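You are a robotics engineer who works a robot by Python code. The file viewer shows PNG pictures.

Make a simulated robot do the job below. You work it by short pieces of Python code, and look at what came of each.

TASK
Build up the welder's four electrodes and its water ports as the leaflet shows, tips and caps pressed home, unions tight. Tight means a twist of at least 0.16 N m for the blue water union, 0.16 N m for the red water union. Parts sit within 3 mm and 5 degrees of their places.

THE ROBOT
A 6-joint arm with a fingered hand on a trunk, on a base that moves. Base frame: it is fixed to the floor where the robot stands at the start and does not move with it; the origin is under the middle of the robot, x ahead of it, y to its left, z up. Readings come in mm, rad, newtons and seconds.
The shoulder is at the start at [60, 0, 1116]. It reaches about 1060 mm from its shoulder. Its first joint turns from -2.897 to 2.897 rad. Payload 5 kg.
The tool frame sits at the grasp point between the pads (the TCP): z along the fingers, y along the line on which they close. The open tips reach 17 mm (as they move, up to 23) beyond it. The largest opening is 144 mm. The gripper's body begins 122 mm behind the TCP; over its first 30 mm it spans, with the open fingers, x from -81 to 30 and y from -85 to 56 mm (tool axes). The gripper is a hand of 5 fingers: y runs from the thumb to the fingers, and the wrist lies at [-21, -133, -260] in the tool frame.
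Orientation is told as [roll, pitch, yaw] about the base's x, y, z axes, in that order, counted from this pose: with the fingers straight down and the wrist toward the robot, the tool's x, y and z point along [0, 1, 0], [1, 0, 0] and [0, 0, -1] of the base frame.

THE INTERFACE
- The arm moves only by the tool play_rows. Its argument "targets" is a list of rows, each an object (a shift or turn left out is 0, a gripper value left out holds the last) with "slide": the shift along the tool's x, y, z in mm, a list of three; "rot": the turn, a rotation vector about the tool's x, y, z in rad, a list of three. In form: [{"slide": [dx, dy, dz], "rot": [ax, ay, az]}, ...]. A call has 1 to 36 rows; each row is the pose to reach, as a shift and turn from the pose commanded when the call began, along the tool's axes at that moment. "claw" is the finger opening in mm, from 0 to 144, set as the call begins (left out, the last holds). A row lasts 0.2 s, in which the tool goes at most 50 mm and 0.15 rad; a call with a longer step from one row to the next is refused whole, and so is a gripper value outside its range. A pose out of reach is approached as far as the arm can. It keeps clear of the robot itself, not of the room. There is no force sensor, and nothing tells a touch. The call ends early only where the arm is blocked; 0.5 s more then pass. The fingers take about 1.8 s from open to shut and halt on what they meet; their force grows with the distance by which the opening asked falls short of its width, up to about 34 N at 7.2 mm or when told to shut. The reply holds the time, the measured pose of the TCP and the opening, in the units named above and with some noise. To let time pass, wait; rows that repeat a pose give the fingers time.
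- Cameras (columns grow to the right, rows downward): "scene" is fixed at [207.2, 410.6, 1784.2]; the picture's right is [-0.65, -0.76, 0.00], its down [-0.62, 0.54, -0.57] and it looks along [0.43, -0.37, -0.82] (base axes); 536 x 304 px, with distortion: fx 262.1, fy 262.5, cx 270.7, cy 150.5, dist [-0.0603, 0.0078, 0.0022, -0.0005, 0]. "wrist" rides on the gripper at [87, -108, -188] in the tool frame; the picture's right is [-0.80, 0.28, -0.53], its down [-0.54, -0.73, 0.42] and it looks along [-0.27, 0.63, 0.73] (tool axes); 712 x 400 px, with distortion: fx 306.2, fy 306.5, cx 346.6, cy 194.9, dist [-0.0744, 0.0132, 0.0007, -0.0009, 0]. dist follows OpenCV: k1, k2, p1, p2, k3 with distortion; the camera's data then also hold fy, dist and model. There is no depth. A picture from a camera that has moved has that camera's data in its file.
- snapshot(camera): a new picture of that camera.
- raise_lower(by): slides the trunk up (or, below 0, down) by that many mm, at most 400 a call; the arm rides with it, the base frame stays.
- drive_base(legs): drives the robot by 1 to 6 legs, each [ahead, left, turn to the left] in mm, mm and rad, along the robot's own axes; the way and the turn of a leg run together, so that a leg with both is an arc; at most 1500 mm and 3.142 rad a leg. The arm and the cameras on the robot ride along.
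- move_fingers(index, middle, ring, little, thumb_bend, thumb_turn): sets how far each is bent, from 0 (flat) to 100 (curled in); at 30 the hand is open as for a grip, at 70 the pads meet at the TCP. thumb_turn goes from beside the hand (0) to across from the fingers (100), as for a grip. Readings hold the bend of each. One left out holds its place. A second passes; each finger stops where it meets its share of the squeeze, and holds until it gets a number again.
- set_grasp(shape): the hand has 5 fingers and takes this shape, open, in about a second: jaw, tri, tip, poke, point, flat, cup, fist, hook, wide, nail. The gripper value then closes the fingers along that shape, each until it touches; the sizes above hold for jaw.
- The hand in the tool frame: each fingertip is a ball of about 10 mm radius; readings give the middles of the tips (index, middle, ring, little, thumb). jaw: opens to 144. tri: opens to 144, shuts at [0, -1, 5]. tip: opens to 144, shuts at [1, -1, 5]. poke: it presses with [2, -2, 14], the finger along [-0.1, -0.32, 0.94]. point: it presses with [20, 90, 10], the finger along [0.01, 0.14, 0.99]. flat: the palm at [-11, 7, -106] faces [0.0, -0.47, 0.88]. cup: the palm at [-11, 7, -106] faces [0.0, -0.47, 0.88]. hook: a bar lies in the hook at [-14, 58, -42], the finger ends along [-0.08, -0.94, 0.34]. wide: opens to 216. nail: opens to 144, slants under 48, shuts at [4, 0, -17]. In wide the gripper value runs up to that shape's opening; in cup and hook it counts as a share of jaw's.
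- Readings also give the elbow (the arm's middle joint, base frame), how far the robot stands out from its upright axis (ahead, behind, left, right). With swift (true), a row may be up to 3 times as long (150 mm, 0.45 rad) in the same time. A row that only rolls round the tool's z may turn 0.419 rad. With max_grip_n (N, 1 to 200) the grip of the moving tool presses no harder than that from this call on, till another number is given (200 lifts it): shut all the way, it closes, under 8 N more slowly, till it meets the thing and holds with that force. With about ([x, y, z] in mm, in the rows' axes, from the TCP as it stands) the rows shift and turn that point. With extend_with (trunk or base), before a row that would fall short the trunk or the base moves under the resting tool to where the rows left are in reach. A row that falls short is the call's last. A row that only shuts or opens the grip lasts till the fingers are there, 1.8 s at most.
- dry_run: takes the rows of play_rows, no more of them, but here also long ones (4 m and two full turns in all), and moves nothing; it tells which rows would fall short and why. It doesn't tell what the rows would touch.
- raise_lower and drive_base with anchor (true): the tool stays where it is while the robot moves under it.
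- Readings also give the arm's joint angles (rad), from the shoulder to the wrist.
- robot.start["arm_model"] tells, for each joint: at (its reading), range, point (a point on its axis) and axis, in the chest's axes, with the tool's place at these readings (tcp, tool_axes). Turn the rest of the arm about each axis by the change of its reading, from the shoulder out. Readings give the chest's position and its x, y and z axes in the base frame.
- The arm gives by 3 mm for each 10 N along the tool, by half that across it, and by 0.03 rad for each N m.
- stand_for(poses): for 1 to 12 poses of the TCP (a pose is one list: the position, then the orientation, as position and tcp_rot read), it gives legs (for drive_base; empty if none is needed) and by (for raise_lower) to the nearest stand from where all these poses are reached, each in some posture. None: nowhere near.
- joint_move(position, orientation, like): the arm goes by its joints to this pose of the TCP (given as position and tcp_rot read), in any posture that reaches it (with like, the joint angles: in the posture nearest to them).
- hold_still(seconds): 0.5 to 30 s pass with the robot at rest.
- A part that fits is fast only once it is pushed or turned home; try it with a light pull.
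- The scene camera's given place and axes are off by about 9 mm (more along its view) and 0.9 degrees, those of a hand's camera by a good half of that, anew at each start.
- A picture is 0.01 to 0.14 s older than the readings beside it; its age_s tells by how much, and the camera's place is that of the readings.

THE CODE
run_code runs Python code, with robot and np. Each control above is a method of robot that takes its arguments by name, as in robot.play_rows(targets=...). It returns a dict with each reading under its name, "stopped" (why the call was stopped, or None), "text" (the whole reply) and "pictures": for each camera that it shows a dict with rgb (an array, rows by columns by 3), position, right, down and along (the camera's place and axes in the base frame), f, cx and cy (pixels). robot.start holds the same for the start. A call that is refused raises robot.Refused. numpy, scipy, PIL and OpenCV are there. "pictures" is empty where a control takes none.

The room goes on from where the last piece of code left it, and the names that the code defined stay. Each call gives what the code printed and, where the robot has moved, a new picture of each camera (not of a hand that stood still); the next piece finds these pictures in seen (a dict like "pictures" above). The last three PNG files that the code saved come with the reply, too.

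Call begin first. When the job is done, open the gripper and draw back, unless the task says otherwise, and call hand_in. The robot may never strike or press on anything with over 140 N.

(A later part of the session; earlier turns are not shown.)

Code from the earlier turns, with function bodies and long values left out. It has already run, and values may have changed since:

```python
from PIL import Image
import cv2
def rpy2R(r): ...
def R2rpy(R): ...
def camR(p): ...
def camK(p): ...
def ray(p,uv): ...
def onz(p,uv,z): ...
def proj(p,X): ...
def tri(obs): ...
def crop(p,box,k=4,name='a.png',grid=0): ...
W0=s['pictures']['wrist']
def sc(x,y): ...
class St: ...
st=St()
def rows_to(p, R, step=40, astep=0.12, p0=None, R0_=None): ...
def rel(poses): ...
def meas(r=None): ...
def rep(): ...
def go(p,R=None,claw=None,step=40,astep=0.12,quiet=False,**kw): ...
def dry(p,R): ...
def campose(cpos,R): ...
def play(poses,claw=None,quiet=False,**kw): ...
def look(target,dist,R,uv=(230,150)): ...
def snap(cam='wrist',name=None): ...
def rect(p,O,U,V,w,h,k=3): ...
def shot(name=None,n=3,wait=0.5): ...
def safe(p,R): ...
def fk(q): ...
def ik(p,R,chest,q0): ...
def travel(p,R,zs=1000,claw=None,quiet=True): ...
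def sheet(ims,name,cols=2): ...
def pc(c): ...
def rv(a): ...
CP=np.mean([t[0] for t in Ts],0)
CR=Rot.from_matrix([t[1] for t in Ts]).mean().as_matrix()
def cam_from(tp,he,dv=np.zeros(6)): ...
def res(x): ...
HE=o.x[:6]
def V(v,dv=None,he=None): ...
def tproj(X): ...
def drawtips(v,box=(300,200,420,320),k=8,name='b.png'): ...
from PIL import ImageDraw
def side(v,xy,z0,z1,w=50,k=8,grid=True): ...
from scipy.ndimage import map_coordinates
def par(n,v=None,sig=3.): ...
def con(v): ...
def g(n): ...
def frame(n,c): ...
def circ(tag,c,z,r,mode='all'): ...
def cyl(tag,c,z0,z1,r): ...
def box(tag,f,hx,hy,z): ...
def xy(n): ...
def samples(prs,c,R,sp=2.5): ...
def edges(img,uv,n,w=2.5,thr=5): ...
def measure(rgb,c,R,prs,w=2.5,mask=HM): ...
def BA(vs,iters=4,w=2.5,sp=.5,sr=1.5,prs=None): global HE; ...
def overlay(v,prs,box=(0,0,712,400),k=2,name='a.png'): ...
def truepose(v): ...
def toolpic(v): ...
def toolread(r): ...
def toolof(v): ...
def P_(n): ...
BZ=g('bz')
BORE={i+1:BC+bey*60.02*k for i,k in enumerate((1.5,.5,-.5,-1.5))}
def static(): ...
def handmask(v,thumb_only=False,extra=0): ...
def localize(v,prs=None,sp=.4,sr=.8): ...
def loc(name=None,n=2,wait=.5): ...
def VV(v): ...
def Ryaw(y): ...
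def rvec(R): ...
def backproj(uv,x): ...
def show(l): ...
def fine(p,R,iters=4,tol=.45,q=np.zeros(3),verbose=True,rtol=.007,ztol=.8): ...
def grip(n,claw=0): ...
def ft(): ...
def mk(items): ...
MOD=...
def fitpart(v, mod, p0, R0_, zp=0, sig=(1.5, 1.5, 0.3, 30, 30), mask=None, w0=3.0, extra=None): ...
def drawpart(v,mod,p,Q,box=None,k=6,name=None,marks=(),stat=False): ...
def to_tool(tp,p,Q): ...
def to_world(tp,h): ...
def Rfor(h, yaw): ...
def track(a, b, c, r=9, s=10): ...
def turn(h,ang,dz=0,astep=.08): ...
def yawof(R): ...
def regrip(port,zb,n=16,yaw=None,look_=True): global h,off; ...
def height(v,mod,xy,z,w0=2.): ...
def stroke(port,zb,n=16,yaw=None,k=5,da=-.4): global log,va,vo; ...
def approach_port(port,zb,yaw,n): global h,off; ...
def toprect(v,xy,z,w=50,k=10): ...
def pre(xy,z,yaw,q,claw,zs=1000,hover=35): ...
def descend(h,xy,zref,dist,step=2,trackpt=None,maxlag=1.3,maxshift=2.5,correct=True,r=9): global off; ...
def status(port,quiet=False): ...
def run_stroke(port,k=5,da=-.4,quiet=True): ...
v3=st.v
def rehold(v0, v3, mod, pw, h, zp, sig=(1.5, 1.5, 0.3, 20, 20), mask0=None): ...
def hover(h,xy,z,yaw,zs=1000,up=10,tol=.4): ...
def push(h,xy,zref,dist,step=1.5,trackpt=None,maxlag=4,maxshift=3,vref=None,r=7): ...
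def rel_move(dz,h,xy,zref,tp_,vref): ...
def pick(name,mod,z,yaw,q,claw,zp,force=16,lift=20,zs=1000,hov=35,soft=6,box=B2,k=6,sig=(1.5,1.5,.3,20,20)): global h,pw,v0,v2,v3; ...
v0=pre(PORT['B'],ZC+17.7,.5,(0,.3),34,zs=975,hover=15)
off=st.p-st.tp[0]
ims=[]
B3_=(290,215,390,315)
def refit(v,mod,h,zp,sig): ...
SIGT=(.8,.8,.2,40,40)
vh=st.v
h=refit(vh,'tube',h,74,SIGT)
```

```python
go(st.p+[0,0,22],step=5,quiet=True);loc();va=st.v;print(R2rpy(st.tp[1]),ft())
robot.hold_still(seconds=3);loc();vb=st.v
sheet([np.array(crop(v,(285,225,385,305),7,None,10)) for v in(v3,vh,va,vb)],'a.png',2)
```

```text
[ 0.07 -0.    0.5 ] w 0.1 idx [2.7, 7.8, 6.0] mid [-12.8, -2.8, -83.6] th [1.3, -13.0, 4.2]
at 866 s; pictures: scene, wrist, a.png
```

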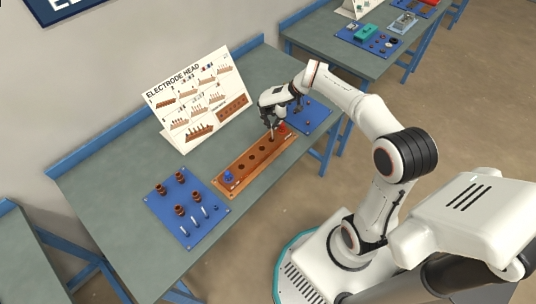

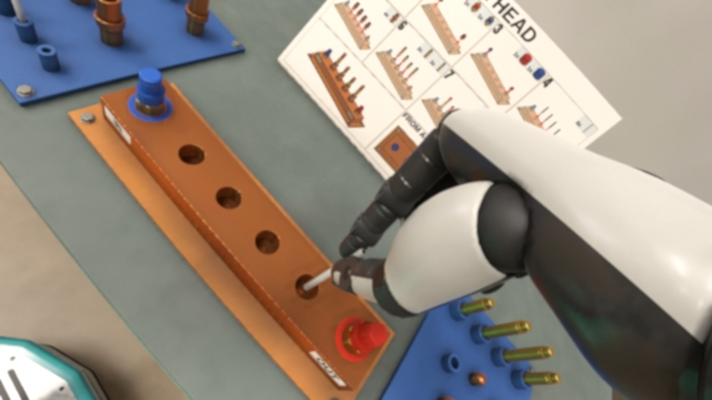

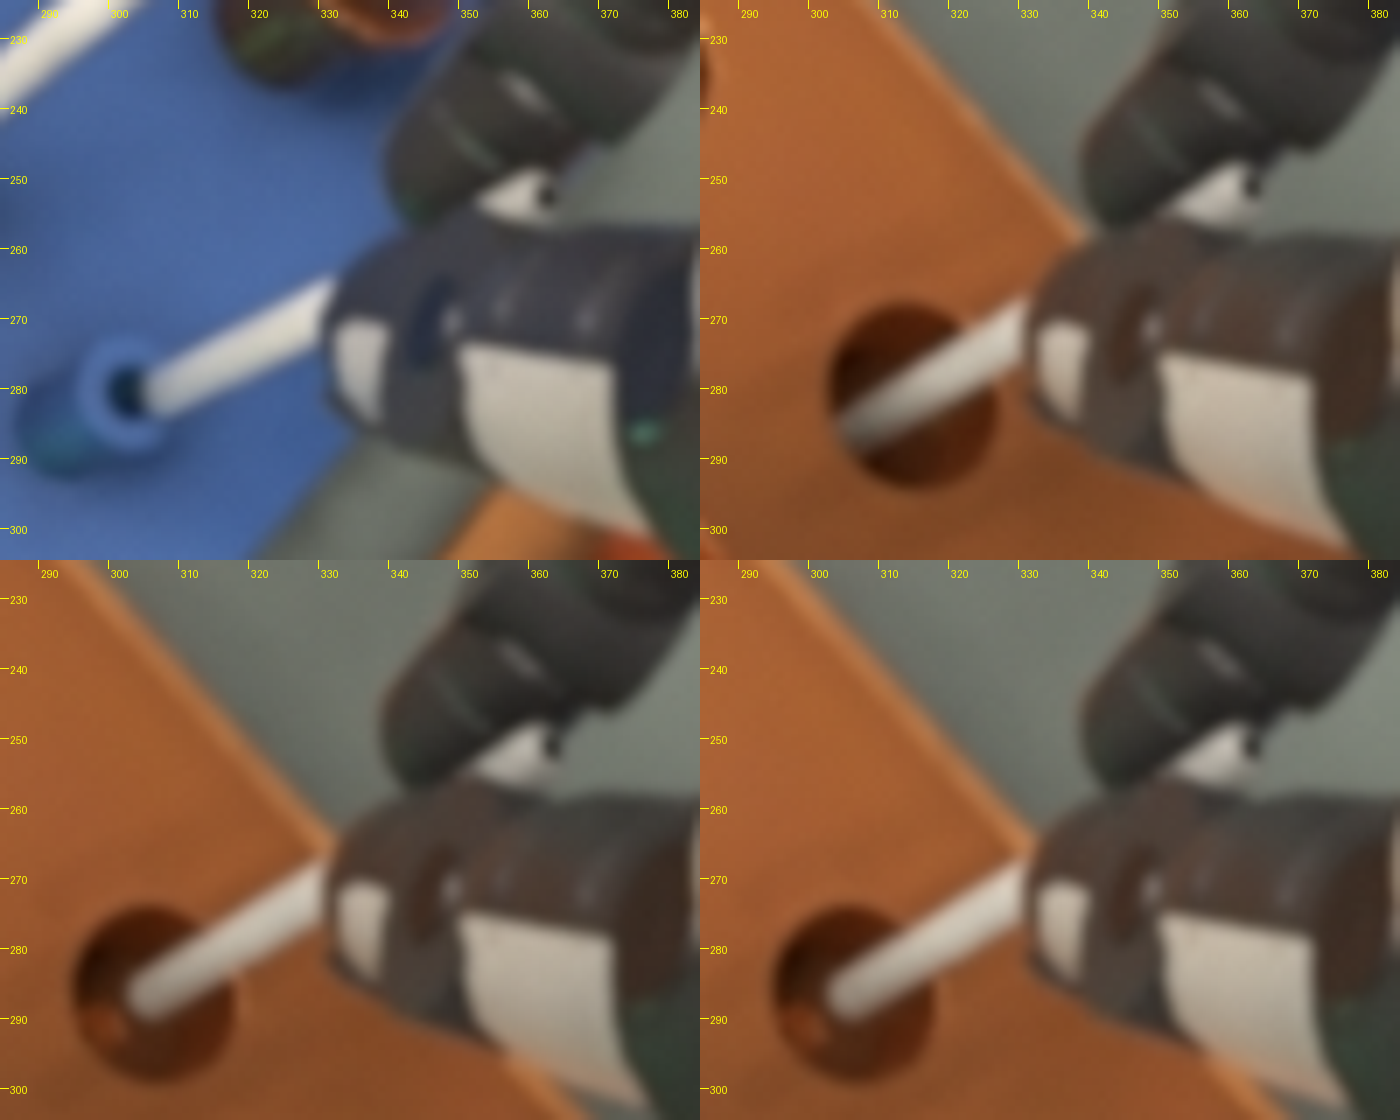

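```python
MOD['tube']=mk([('y',2,88,3.05),('c',90.7,3.05,'far'),('c',0.1,3.0,'near'),('c',0.1,2.99,'near'),('c',90.7,1.3,'all')])
def tube_end(v):
    im=v['rgb'].astype('f4');sat=(im.max(2)-im.min(2))/(im.max(2)+1);m=((sat<.33)&(im.min(2)>85)).astype('u1');m[:,329:]=0;m[:255]=0;m[305:]=0;m[:,:290]=0
    n,lab=cv2.connectedComponents(m);c=np.bincount(lab[258:282,324:329].ravel(),minlength=n);c[0]=0;ys,xs=np.nonzero(lab==c.argmax());P=np.c_[xs,ys].astype(float)
    d=np.linalg.svd(P-P.mean(0))[2][0];d*=-np.sign(d[0]);s_=(P-P.mean(0))@d
    return P.mean(0)+d*(s_.max()-2.3)
def backz(uv,z):
    o=CP+HE[:3];n=cv2.undistortPointsIter(np.array([[uv]],float),camK(W0),W0['dist'],None,None,(3,50,1e-9))[0,0];d=CR@rv(HE[3:]/1000)@np.r_[n,1];return o+d*(z-o[2])/d[2]
def axisR(a):
    a=a/np.linalg.norm(a);x=np.array([1.,0,0]);x-=a*(x@a);x/=np.linalg.norm(x);return np.c_[x,np.cross(a,x),a]
def fit_tube(v,zb):
    e=tube_end(v);b=backz(e,zb);gp=np.array([1.,-2.,5.]);h0=(b,axisR(gp-b));print('end px',e,b)
    p,Q=fitpart(v,'tube',*to_world(v['tp'],h0),0,(1.5,1.5,.1,30,30),w0=2.);hn=to_tool(v['tp'],p,Q);a=hn[1][:,2]
    print('tube bottom',hn[0],'tilt',a[:2]*1000,'at grip',hn[0]+a*(5-hn[0][2])/a[2],v['pfit']);return hn
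h3=fit_tube(v3,79.0);h=fit_tube(vb,78.8)
sheet([drawpart(v,'tube',*to_world(v['tp'],hx),(285,225,385,305),7) for v,hx in((v3,h3),(vb,h))],'a.png')
```

```text
end px [307.53 281.02] [-0.05 -2.01 79.  ]
tube bottom [-0.23 -1.31 79.  ] tilt [ 19.11 -11.4 ] at grip [ 1.18 -2.15  5.  ] (29, 0.09, array([  0.71,   0.17,   0.  ,   1.15, -12.55]))
end px [305.91 286.72] [-0.61 -7.86 78.8 ]
tube bottom [-0.53 -7.89 78.81] tilt [15.35 77.19] at grip [ 0.61 -2.17  5.  ] (35, 0.11, array([-0.06,  0.05,  0.  ,  6.53,  1.35]))
at 866 s; pictures: a.png
```

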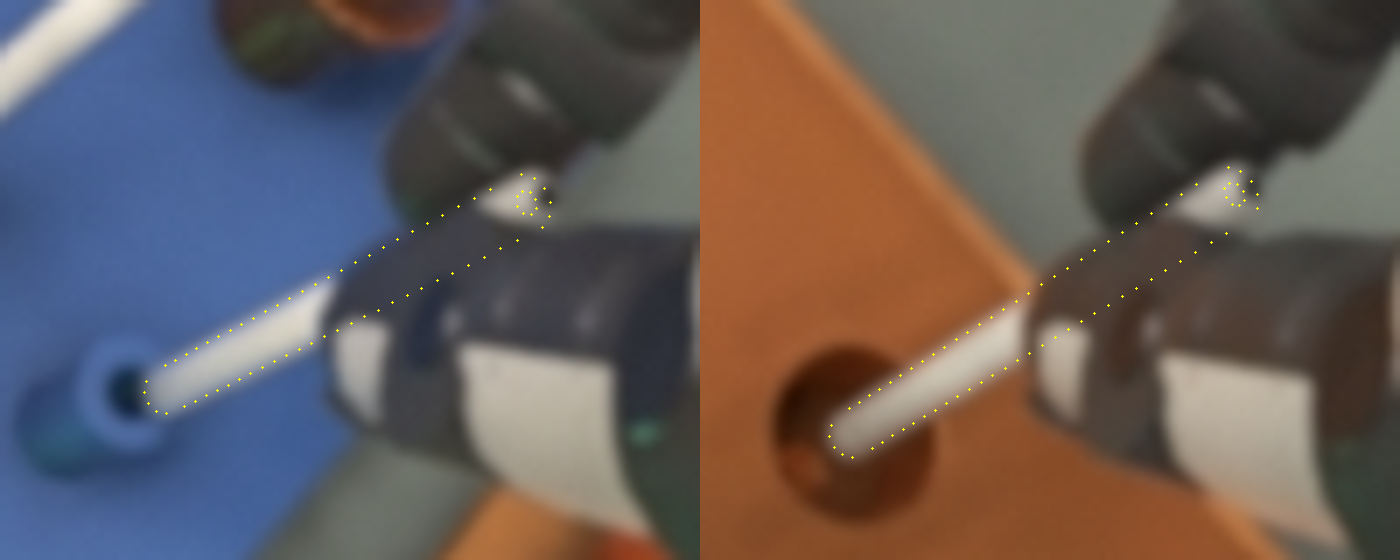

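```python
def tube_top(v):
    im=v['rgb'].astype('f4').mean(2);c=cv2.GaussianBlur(im,(0,0),.8)-cv2.GaussianBlur(im,(0,0),2.2);w=c[244:260,356:370];j=np.unravel_index(w.argmin(),w.shape);y,x=j[0]+244,j[1]+356
    W=np.clip(-c[y-2:y+3,x-2:x+3]+.5*c[y,x],0,None);gy,gx=np.mgrid[-2:3,-2:3];return np.array([x+(W*gx).sum()/W.sum(),y+(W*gy).sum()/W.sum()])
MOD['tube']=mk([('y',2,60,3.05),('c',0.1,3.0,'near'),('c',0.1,2.99,'near')])
def fit_tube(v,zb):
    e=tube_end(v);b=backz(e,zb);tt=tube_top(v);t=backz(tt-[.6,0],zb-90.5);h0=(b,axisR(t-b))
    p,Q=fitpart(v,'tube',*to_world(v['tp'],h0),90.5,(.3,.3,.1,20,20),w0=2.);hn=to_tool(v['tp'],p,Q);a=hn[1][:,2]
    print('end',e,'top',tt,'bottom',hn[0],'tilt',a[:2]*1000,'at grip',hn[0]+a*(5-hn[0][2])/a[2],v['pfit'][:2]);return hn
h=fit_tube(vb,78.8)
print(fine(np.r_[BORE[4],BZ+6],Rfor(h,.5),q=h[0],verbose=False));h=fit_tube(st.v,78.8)
print(fine(np.r_[BORE[4],BZ-6],Rfor(h,.5),q=h[0],verbose=False));va=st.v;print(tube_top(va))
print(fine(np.r_[BORE[4],BZ-21],Rfor(h,.5),q=h[0],verbose=False,tol=.3));vb=st.v;print(tube_top(vb))
sheet([drawpart(v,'tube',*to_world(v['tp'],h),(285,225,385,305),7,stat=True) for v in(va,vb)],'a.png')
```

```text
end [305.91 286.72] top [363.56 251.26] bottom [-0.46 -7.9  78.8 ] tilt [-0.55 95.8 ] at grip [-0.51 -0.8   5.  ] (25, 0.05)
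[-0.2   0.22 -0.54]
end [314.56 286.39] top [363.57 251.21] bottom [-10.76  -4.6   78.53] tilt [111.7   59.27] at grip [-2.48 -0.2   5.  ] (15, 1.27)
[-0.86 -0.03 -0.13]
[363.46 251.13]
[-0.37  0.13  0.36]
[363.39 251.14]
at 880 s; pictures: scene, wrist, a.png
```

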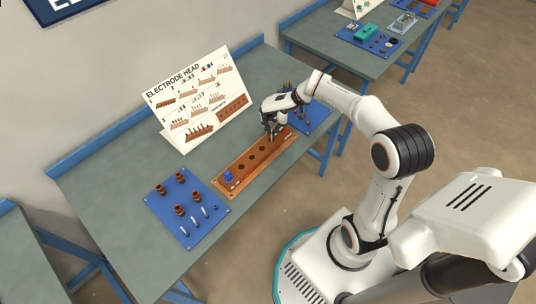

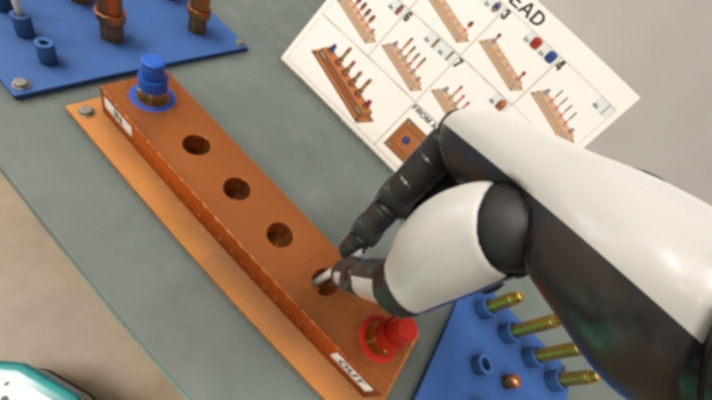

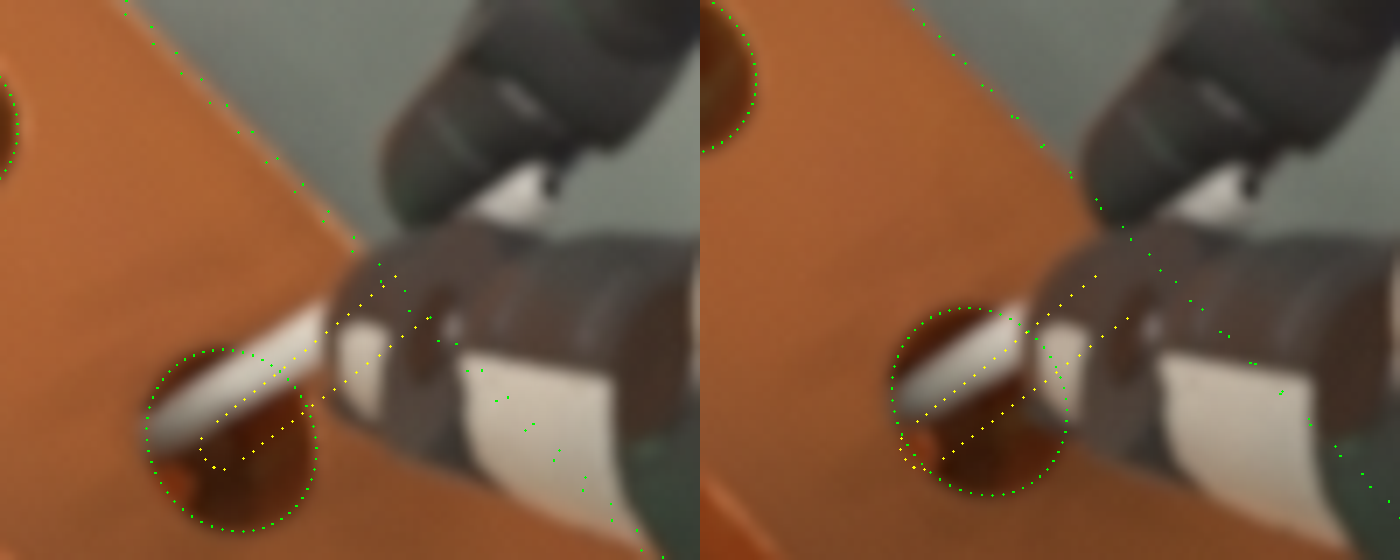

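```python
go(st.p+[0,0,36],step=5,quiet=True);loc()
def fit_tube(v,zb,guess=None):
    tt=tube_top(v);t=backz(tt-[.6,0],zb-90.5);im=v['rgb'].astype('f4');wh=cv2.GaussianBlur(im.min(2)*.5+im[...,1]*.5,(0,0),.7);best=None
    S=lambda P:map_coordinates(wh,[P[...,1],P[...,0]],order=1)
    gx,gy=np.meshgrid(np.arange(-12,12.1,.5),np.arange(-16,8.1,.5));B=np.stack([gx,gy,0*gx+zb],-1).reshape(-1,3);E=tproj(B);D=E-tproj(t);D/=np.linalg.norm(D,axis=1)[:,None];N=np.c_[-D[:,1],D[:,0]]
    side_=np.mean([S(E-D*s_)-np.maximum(S(E-D*s_+N*5),S(E-D*s_-N*5)) for s_ in(0,3,6,9,12,15)],0);endc=S(E+D*1)-S(E+D*5)
    j=np.argmax(side_+endc);b=B[j];h0=(b,axisR(t-b))
    p,Q=fitpart(v,'tube',*to_world(v['tp'],h0),90.5,(.3,.3,.1,20,20),w0=2.);hn=to_tool(v['tp'],p,Q);a=hn[1][:,2]
    print('score',side_[j].round(),endc[j].round(),'top',tt,'coarse',b[:2],'bottom',hn[0],'tilt',a[:2]*1000,v['pfit'][:2]);assert v['pfit'][1]<.35;return hn
h=fit_tube(st.v,78.8)
drawpart(st.v,'tube',*to_world(st.tp,h),(285,225,385,305),9,'a.png',stat=True);
```

```text
score 85.0 80.0 top [362.72 253.17] coarse [-0.5 -4.5] bottom [-0.32 -4.72 78.79] tilt [ 0.13 40.62] (21, 0.12)
at 882 s; pictures: scene, wrist, a.png
```

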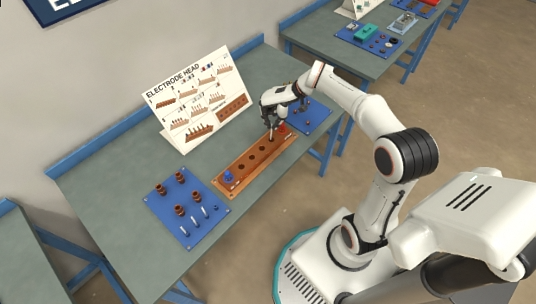

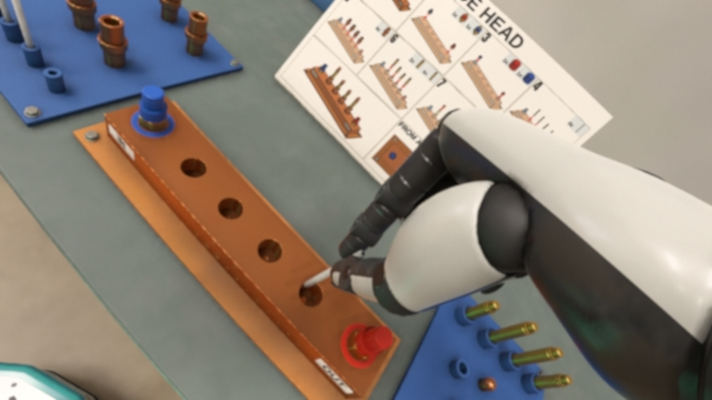

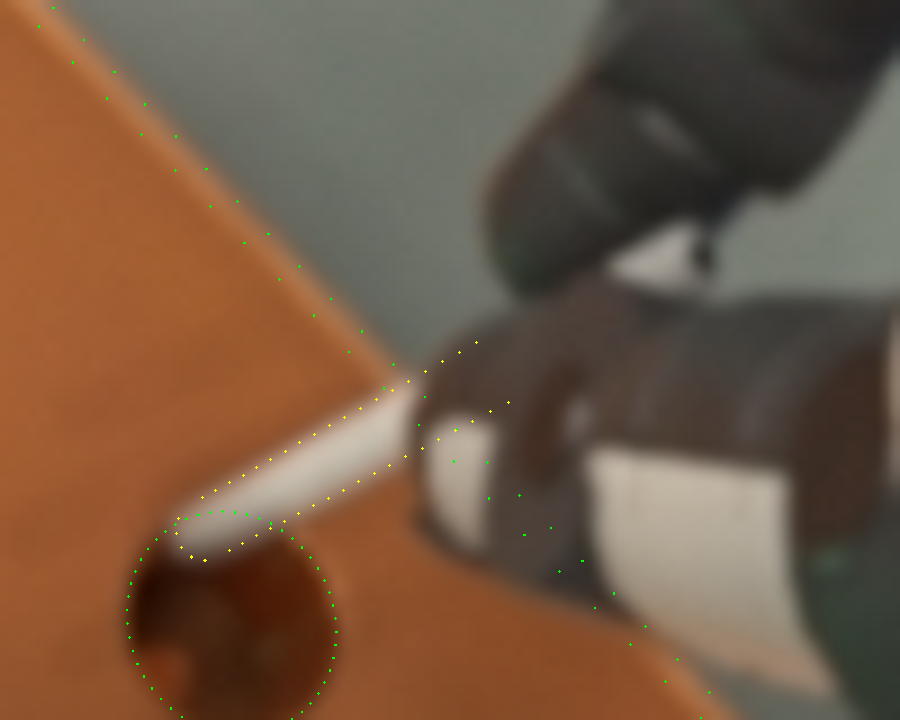

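```python
for i in range(3):
    print(fine(np.r_[BORE[4],BZ+7],Rfor(h,.5),q=h[0],verbose=False));hn=fit_tube(st.v,78.8);d=np.linalg.norm(hn[0]-h[0]);h=hn
    if d<.3: break
va=st.v
go(st.p+[0,0,-14],step=4,quiet=True);loc();vb=st.v;print(tube_top(vb),to_world(st.tp,h)[0]-np.r_[BORE[4],BZ])
print(fine(np.r_[BORE[4],BZ-20],Rfor(h,.5),q=h[0],verbose=False,tol=.3));vc=st.v;print(tube_top(vc))
sheet([drawpart(v,'tube',*to_world(v['tp'],h),(285,235,375,305),6,stat=True) for v in(va,vb,vc)],'a.png',3)
```

```text
[0.37 0.15 0.47]
score 82.0 51.0 top [362.57 251.82] coarse [-0.5 -5.5] bottom [ 0.19 -6.49 78.74] tilt [-0.39 70.29] (23, 0.08)
[-0.13 -0.42 -0.64]
score 77.0 55.0 top [363.02 251.91] coarse [-1.5 -5. ] bottom [-0.9  -6.25 78.73] tilt [ 7.49 69.31] (23, 0.15)
[ 0.11  0.24 -0.51]
score 77.0 50.0 top [363.01 251.93] coarse [-1.5 -5. ] bottom [-0.9  -6.26 78.73] tilt [ 7.42 69.1 ] (23, 0.15)
[363.06 251.94] [-0.08  0.22 -6.52]
[-0.07 -0.37  0.82]
[363.09 251.9 ]
at 900 s; pictures: scene, wrist, a.png
```

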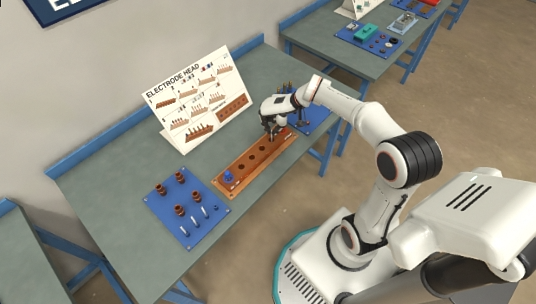

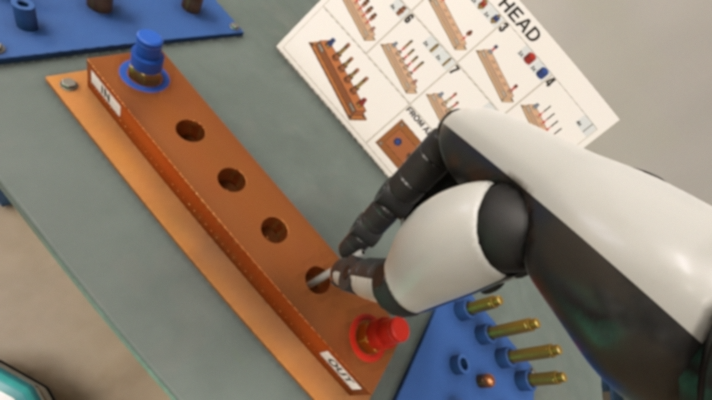

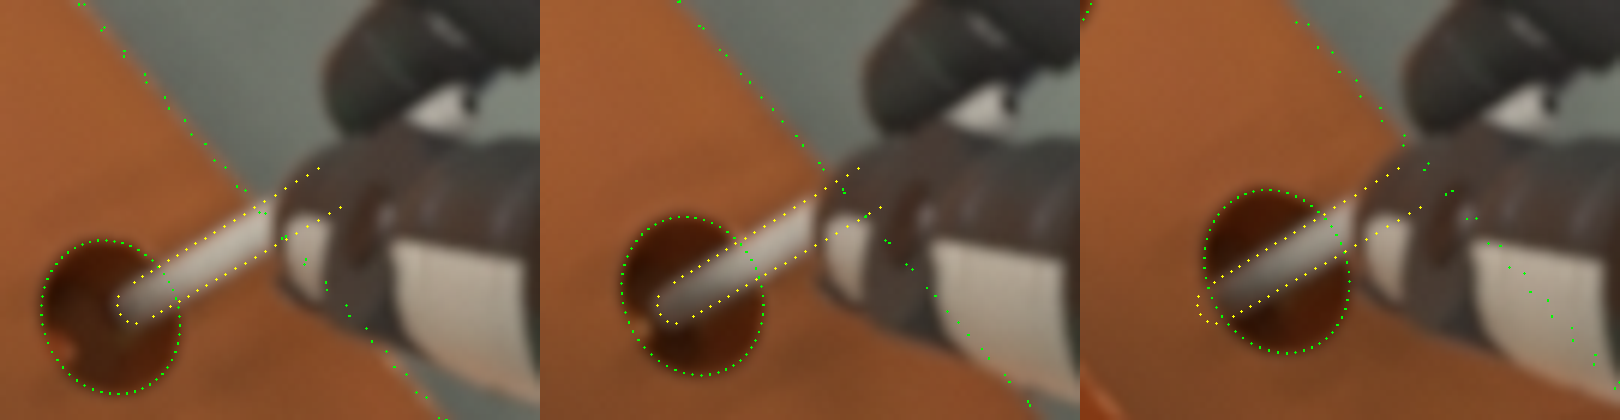

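```python
def tube_down(b,dist,step=1.5,maxlag=1.4):
    t0=tube_top(st.v);d=0;log=[st.v]
    while d<dist:
        d+=step;go(st.p+[0,0,-step],quiet=True,step=2);loc();lag=st.tp[0]-(st.p-off);sh=tube_top(st.v)-t0;log.append(st.v)
        print(' bottom',to_world(st.tp,h)[0]-np.r_[BORE[b],BZ],'lag',lag,'top shift',sh)
        if lag[2]>maxlag or np.linalg.norm(sh)>1.8: break
    return log
off=st.p-st.tp[0];log=tube_down(4,21)
sheet([drawpart(v,'tube',*to_world(v['tp'],h),(285,235,375,305),6,stat=True) for v in(log[0],log[len(log)//2],log[-1])],'a.png',3)
```

```text
bottom [  0.07   0.37 -20.81] lag [ 0.01 -0.01  1.51] top shift [0.26 0.32]
at 901 s; pictures: scene, wrist, a.png
```

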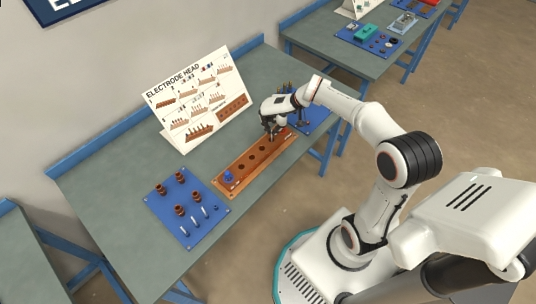

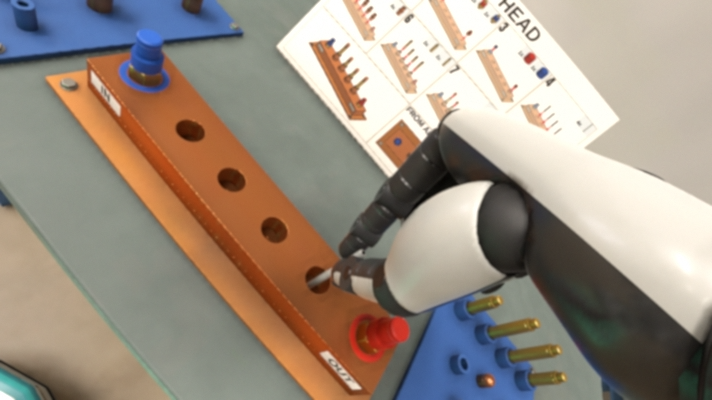

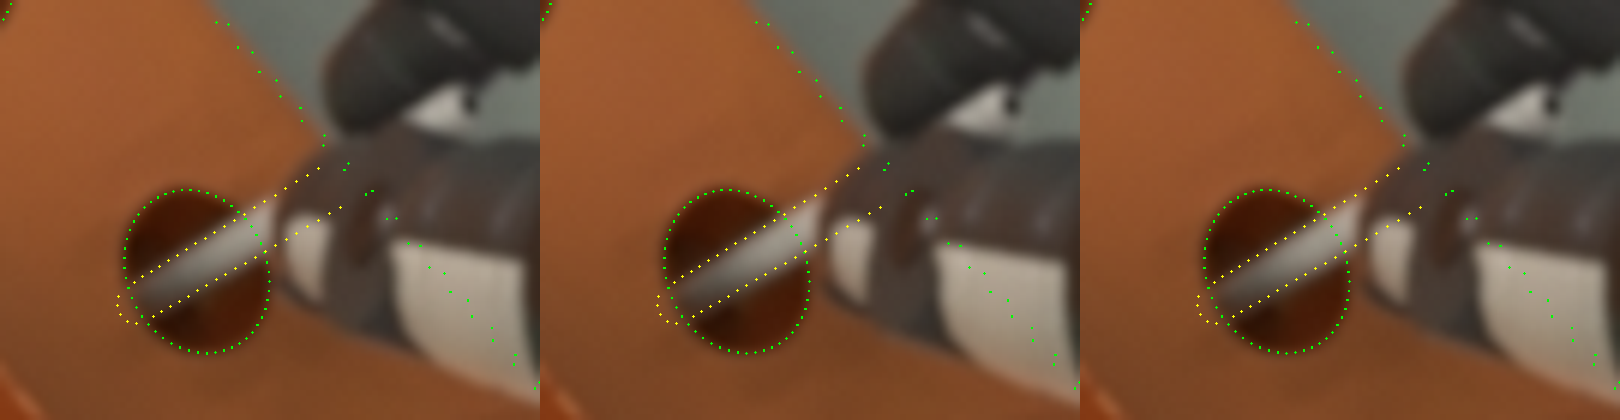

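```python
vd=st.v
go(st.p+[0,0,55],step=6,quiet=True);loc(n=4);vu=st.v
hu=fit_tube(vu,78.8)
def prof(v,h):
    a=h[1][:,2];s_=np.arange(-10,14,1.);P=tproj(h[0]+np.outer(s_,a));im=v['rgb'].astype('f4');print(np.round(map_coordinates(im[...,2],[P[:,1],P[:,0]],order=1)).astype(int))
prof(vu,hu);prof(va,h)
sheet([drawpart(v,'tube',*to_world(v['tp'],hx),(292,260,342,300),14) for v,hx in((vu,hu),(va,h),(vd,h))]+[np.array(crop(vu,(292,260,342,300),14,None))],'a.png',2)
```

```text
score 72.0 57.0 top [363.09 252.24] coarse [ 0. -7.] bottom [-0.97 -6.16 78.86] tilt [ 6.38 66.49] (21, 0.1)
[ 51  58  64  70  77  87  97 105 113 118 121 125 128 131 133 136 138 140 142 144 145 147 148 150]
[ 15  17  20  27  36  46  55  62  68  73  78  83  89  94  97 100 104 108 114 117 121 125 129 131]
at 903 s; pictures: scene, wrist, a.png
```

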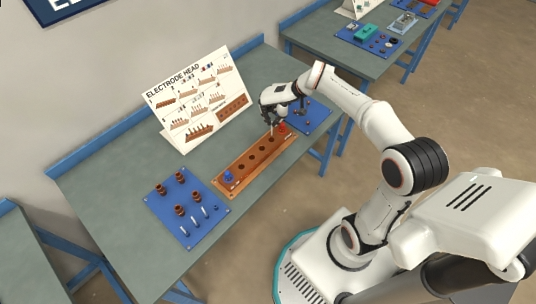

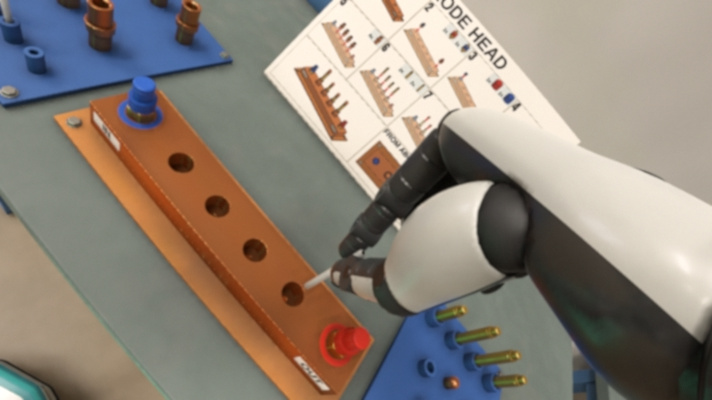

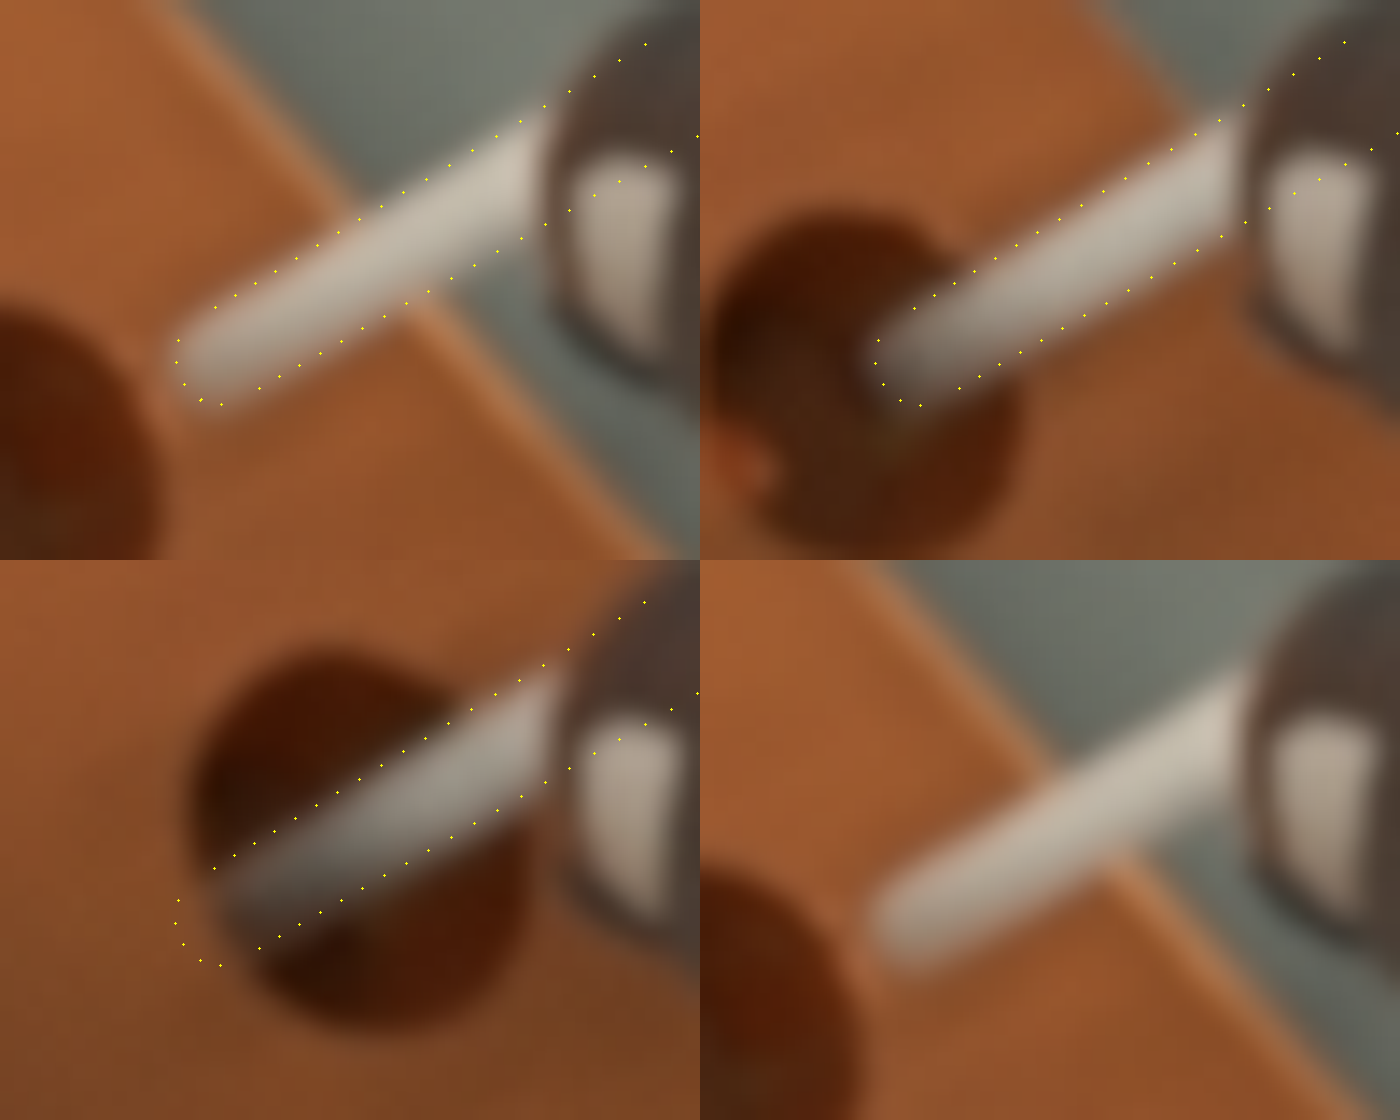

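```python
h=(hu[0]+[.25,-.3,0],hu[1])
print(fine(np.r_[BORE[4],BZ+5],Rfor(h,.5),q=h[0],verbose=False,iters=2))
go(st.p+[0,0,-17],step=4,quiet=True)
print(fine(np.r_[BORE[4],BZ-14],Rfor(h,.5),q=h[0],verbose=True,tol=.3,ztol=1.5))
off=st.p-st.tp[0];log=tube_down(4,22,step=1.2,maxlag=2.3)
sheet([drawpart(v,'tube',*to_world(v['tp'],h),(285,235,375,305),6,stat=True) for v in(log[0],log[len(log)//2],log[-1])],'a.png',3)
```

```text
[-0.22  0.09 -0.39]
 fine 0 e [-0.38  0.33 -2.37] eR [1.82 3.13 2.93] (617, 0.16, array([0.09, 0.1 , 0.12]))
 fine 1 e [ 0.36  0.35 -0.8 ] eR [1.84 2.65 2.8 ] (615, 0.16, array([0.09, 0.1 , 0.11]))
 fine 2 e [-0.32  0.19 -0.09] eR [1.61 2.83 2.95] (616, 0.18, array([0.09, 0.1 , 0.12]))
 fine 3 e [-0.31  0.19 -0.08] eR [1.69 2.88 2.93] (615, 0.16, array([0.09, 0.1 , 0.12]))
 fine 4 e [-0.32  0.19 -0.06] eR [1.63 2.8  2.94] (622, 0.18, array([0.09, 0.1 , 0.12]))
[-0.32  0.19 -0.06]
 bottom [  0.96  -0.07 -15.54] lag [ 0.65  0.12 -0.4 ] top shift [-0.    0.04]
 bottom [  0.17  -0.11 -16.05] lag [-0.15  0.09  0.28] top shift [ 1.05 -1.  ]
 bottom [  0.84   0.02 -17.74] lag [ 0.5   0.19 -0.2 ] top shift [ 1.06 -1.02]
 bottom [  0.06  -0.01 -19.34] lag [-0.26  0.18 -0.61] top shift [ 1.15 -0.99]
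 bottom [  0.21   0.72 -20.22] lag [-0.1   0.89 -0.28] top shift [ 1.15 -0.99]
 bottom [  0.23   0.03 -21.88] lag [-0.09  0.2  -0.75] top shift [ 1.18 -1.  ]
 bottom [  0.07   0.03 -23.24] lag [-0.2   0.21 -0.9 ] top shift [ 1.17 -1.  ]
 bottom [ -0.03   0.8  -23.87] lag [-0.39  0.97 -0.33] top shift [ 1.13 -0.98]
 bottom [ -0.02   0.17 -24.86] lag [-0.36  0.35 -0.13] top shift [ 1.45 -1.14]
at 920 s; pictures: scene, wrist, a.png
```

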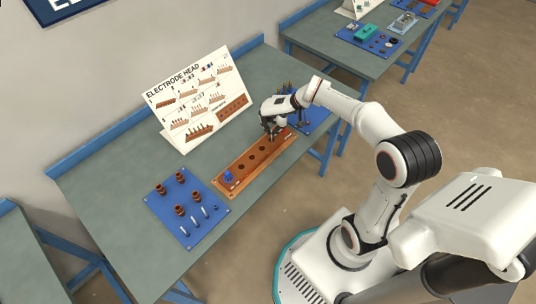

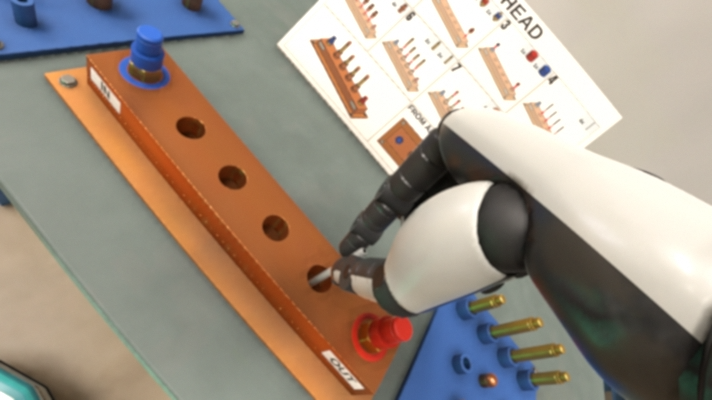

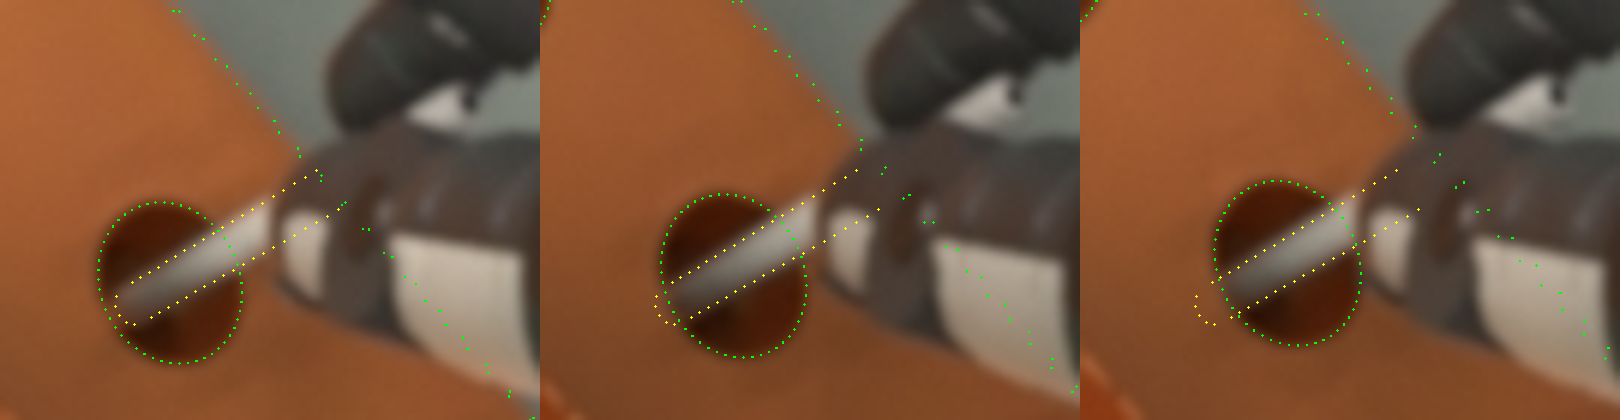

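```python
log=tube_down(4,9,step=1.5,maxlag=2.0)
sheet([drawpart(v,'tube',*to_world(v['tp'],h),(285,235,375,305),6,stat=True) for v in(log[0],log[len(log)//2],log[-1])],'a.png',3)
```

```text
bottom [  0.09   0.99 -25.43] lag [-0.34  1.16  0.81] top shift [ 0.39 -0.89]
 bottom [  0.13   0.41 -25.13] lag [-0.46  0.54  2.61] top shift [-7.45 -3.22]
at 922 s; pictures: scene, wrist, a.png
```

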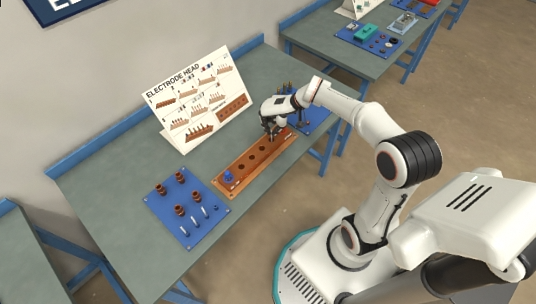

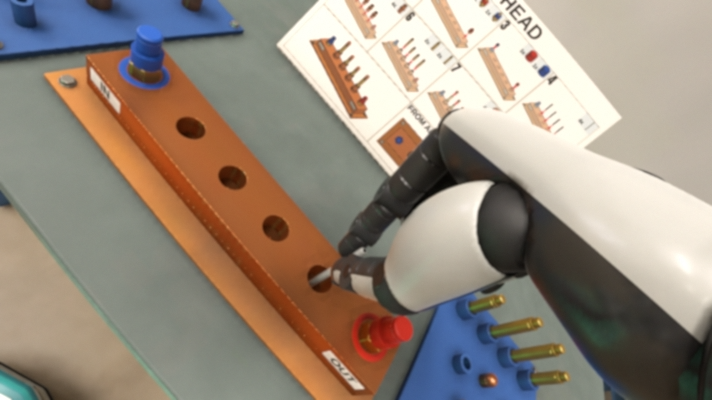

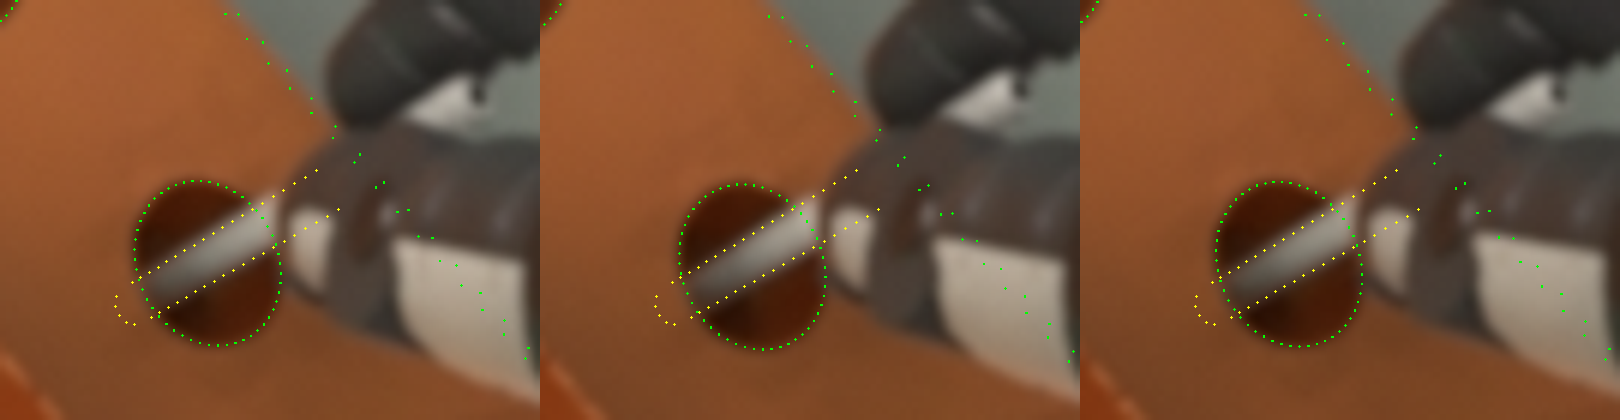

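```python
go(st.p+[0,0,50],step=6,quiet=True);loc(n=3)
def tube_top(v):
    im=v['rgb'].astype('f4').mean(2);c=cv2.GaussianBlur(im,(0,0),.8)-cv2.GaussianBlur(im,(0,0),2.2);w=c[246:258,360:370];j=np.unravel_index(w.argmin(),w.shape);y,x=j[0]+246,j[1]+360
    W=np.clip(-c[y-2:y+3,x-2:x+3]+.5*c[y,x],0,None);gy,gx=np.mgrid[-2:3,-2:3];return np.array([x+(W*gx).sum()/W.sum(),y+(W*gy).sum()/W.sum()])
hu=fit_tube(st.v,78.8);print(ft())
for dz in(-8,8,-8,8,2,2,-2,-2):
    go(st.p+[0,0,dz],step=3,quiet=True);loc();hu=fit_tube(st.v,78.8)
print(ft())
```

```text
score 77.0 78.0 top [363.44 251.59] coarse [-0.5 -5. ] bottom [-0.47 -5.62 78.76] tilt [-0.34 67.31] (23, 0.08)
w 0.5 idx [2.1, 8.9, 6.0] mid [-12.4, -4.2, -79.1] th [0.9, -14.0, 4.3]
score 76.0 67.0 top [363.49 252.58] coarse [-1.  -3.5] bottom [-0.34 -4.48 78.76] tilt [-5.14 46.4 ] (21, 0.11)
score 73.0 76.0 top [363.46 252.66] coarse [-0.5 -4. ] bottom [-0.26 -4.61 78.77] tilt [-5.68 47.34] (21, 0.09)
score 73.0 70.0 top [363.48 252.66] coarse [-0.5 -3.5] bottom [-0.3  -4.56 78.76] tilt [-5.58 46.74] (21, 0.13)
score 73.0 78.0 top [363.46 252.67] coarse [-0.5 -4. ] bottom [-0.21 -4.8  78.76] tilt [-6.26 49.41] (21, 0.06)
score 67.0 78.0 top [363.46 252.66] coarse [-0.5 -4. ] bottom [-0.13 -4.89 78.76] tilt [-7.12 50.46] (21, 0.08)
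score 76.0 81.0 top [363.46 252.67] coarse [ 0. -5.] bottom [ 0.56 -6.   78.74] tilt [-13.97  63.02] (22, 0.13)
score 73.0 81.0 top [363.46 252.67] coarse [-0.5 -4. ] bottom [-0.21 -4.69 78.77] tilt [-6.31 48.17] (21, 0.09)
score 73.0 74.0 top [363.46 252.66] coarse [-0.5 -4. ] bottom [-0.29 -4.6  78.77] tilt [-5.32 47.37] (21, 0.09)
w 0.2 idx [2.1, 8.9, 6.0] mid [-13.0, -5.2, -78.2] th [1.9, -14.0, 4.1]
at 934 s; pictures: scene, wrist
```

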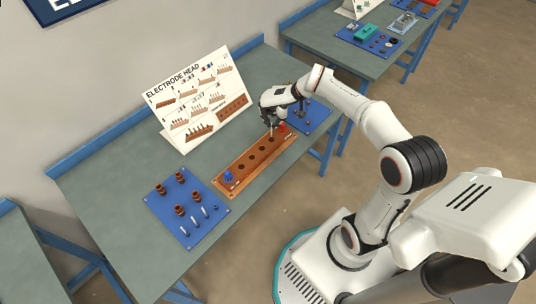

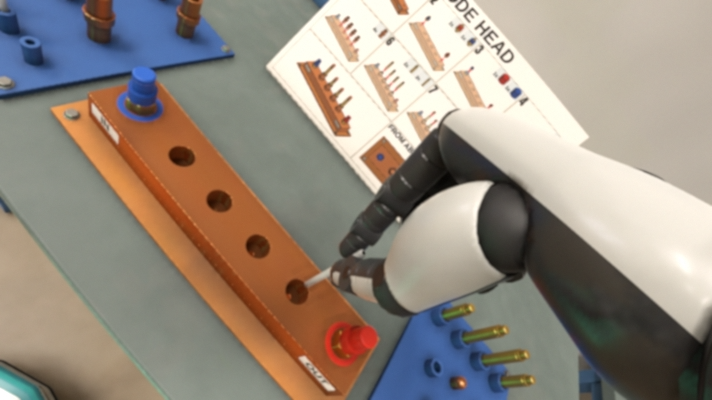

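```python
def tube_try(b,yaw=.5,bias=np.zeros(2)):
    global h,off
    for k in range(4):
        fine(np.r_[BORE[b],BZ+6],Rfor(h,yaw),q=h[0],verbose=False,iters=1,tol=1,ztol=2);loc(n=3);hn=fit_tube(st.v,ZT);d=np.linalg.norm(hn[0]-h[0]);h=hn;t0=tube_top(st.v)
        if d>2.5: continue
        tgt=np.r_[BORE[b]+bias,BZ-21.5];R=Rfor(h,yaw);eR=rvec(R@st.tp[1].T);eR=eR*(np.linalg.norm(eR)>.01)
        e=tgt-to_world(st.tp,h)[0]-(rv(eR)@st.tp[1]@h[0]-st.tp[1]@h[0])
        go(st.p+[e[0],e[1],-2],rv(eR)@st.R,quiet=True);go(st.p+[0,0,e[2]+2],step=6,quiet=True)
        e=fine(tgt,R,q=h[0],verbose=False,iters=3,tol=.4,ztol=1.5,rtol=.02);sh=tube_top(st.v)-t0;print(' at depth e',e,'top shift',sh)
        if np.linalg.norm(sh)<.4: off=st.p-st.tp[0];return True
    return False
ZT=78.8;h=hu
if tube_try(4): log=tube_down(4,10,step=2,maxlag=1.8)
sheet([drawpart(v,'tube',*to_world(v['tp'],h),(285,235,375,305),6,stat=True) for v in(log[0],log[len(log)//2],log[-1])],'a.png',3)
```

```text
score 80.0 59.0 top [363.47 252.66] coarse [-1.  -3.5] bottom [-0.34 -4.48 78.76] tilt [-5.   45.76] (21, 0.16)
 at depth e [ 0.31 -0.04 -0.62] top shift [ 0.03 -0.14]
 bottom [ -0.26   0.06 -23.48] lag [ 0.01 -0.02 -0.6 ] top shift [-0.  0.]
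 bottom [ -0.3    0.17 -24.56] lag [-0.01  0.09  0.32] top shift [ 1.01 -0.76]
 bottom [ -0.12   0.22 -25.06] lag [0.06 0.12 1.82] top shift [ 1.69 -1.3 ]
at 944 s; pictures: scene, wrist, a.png
```

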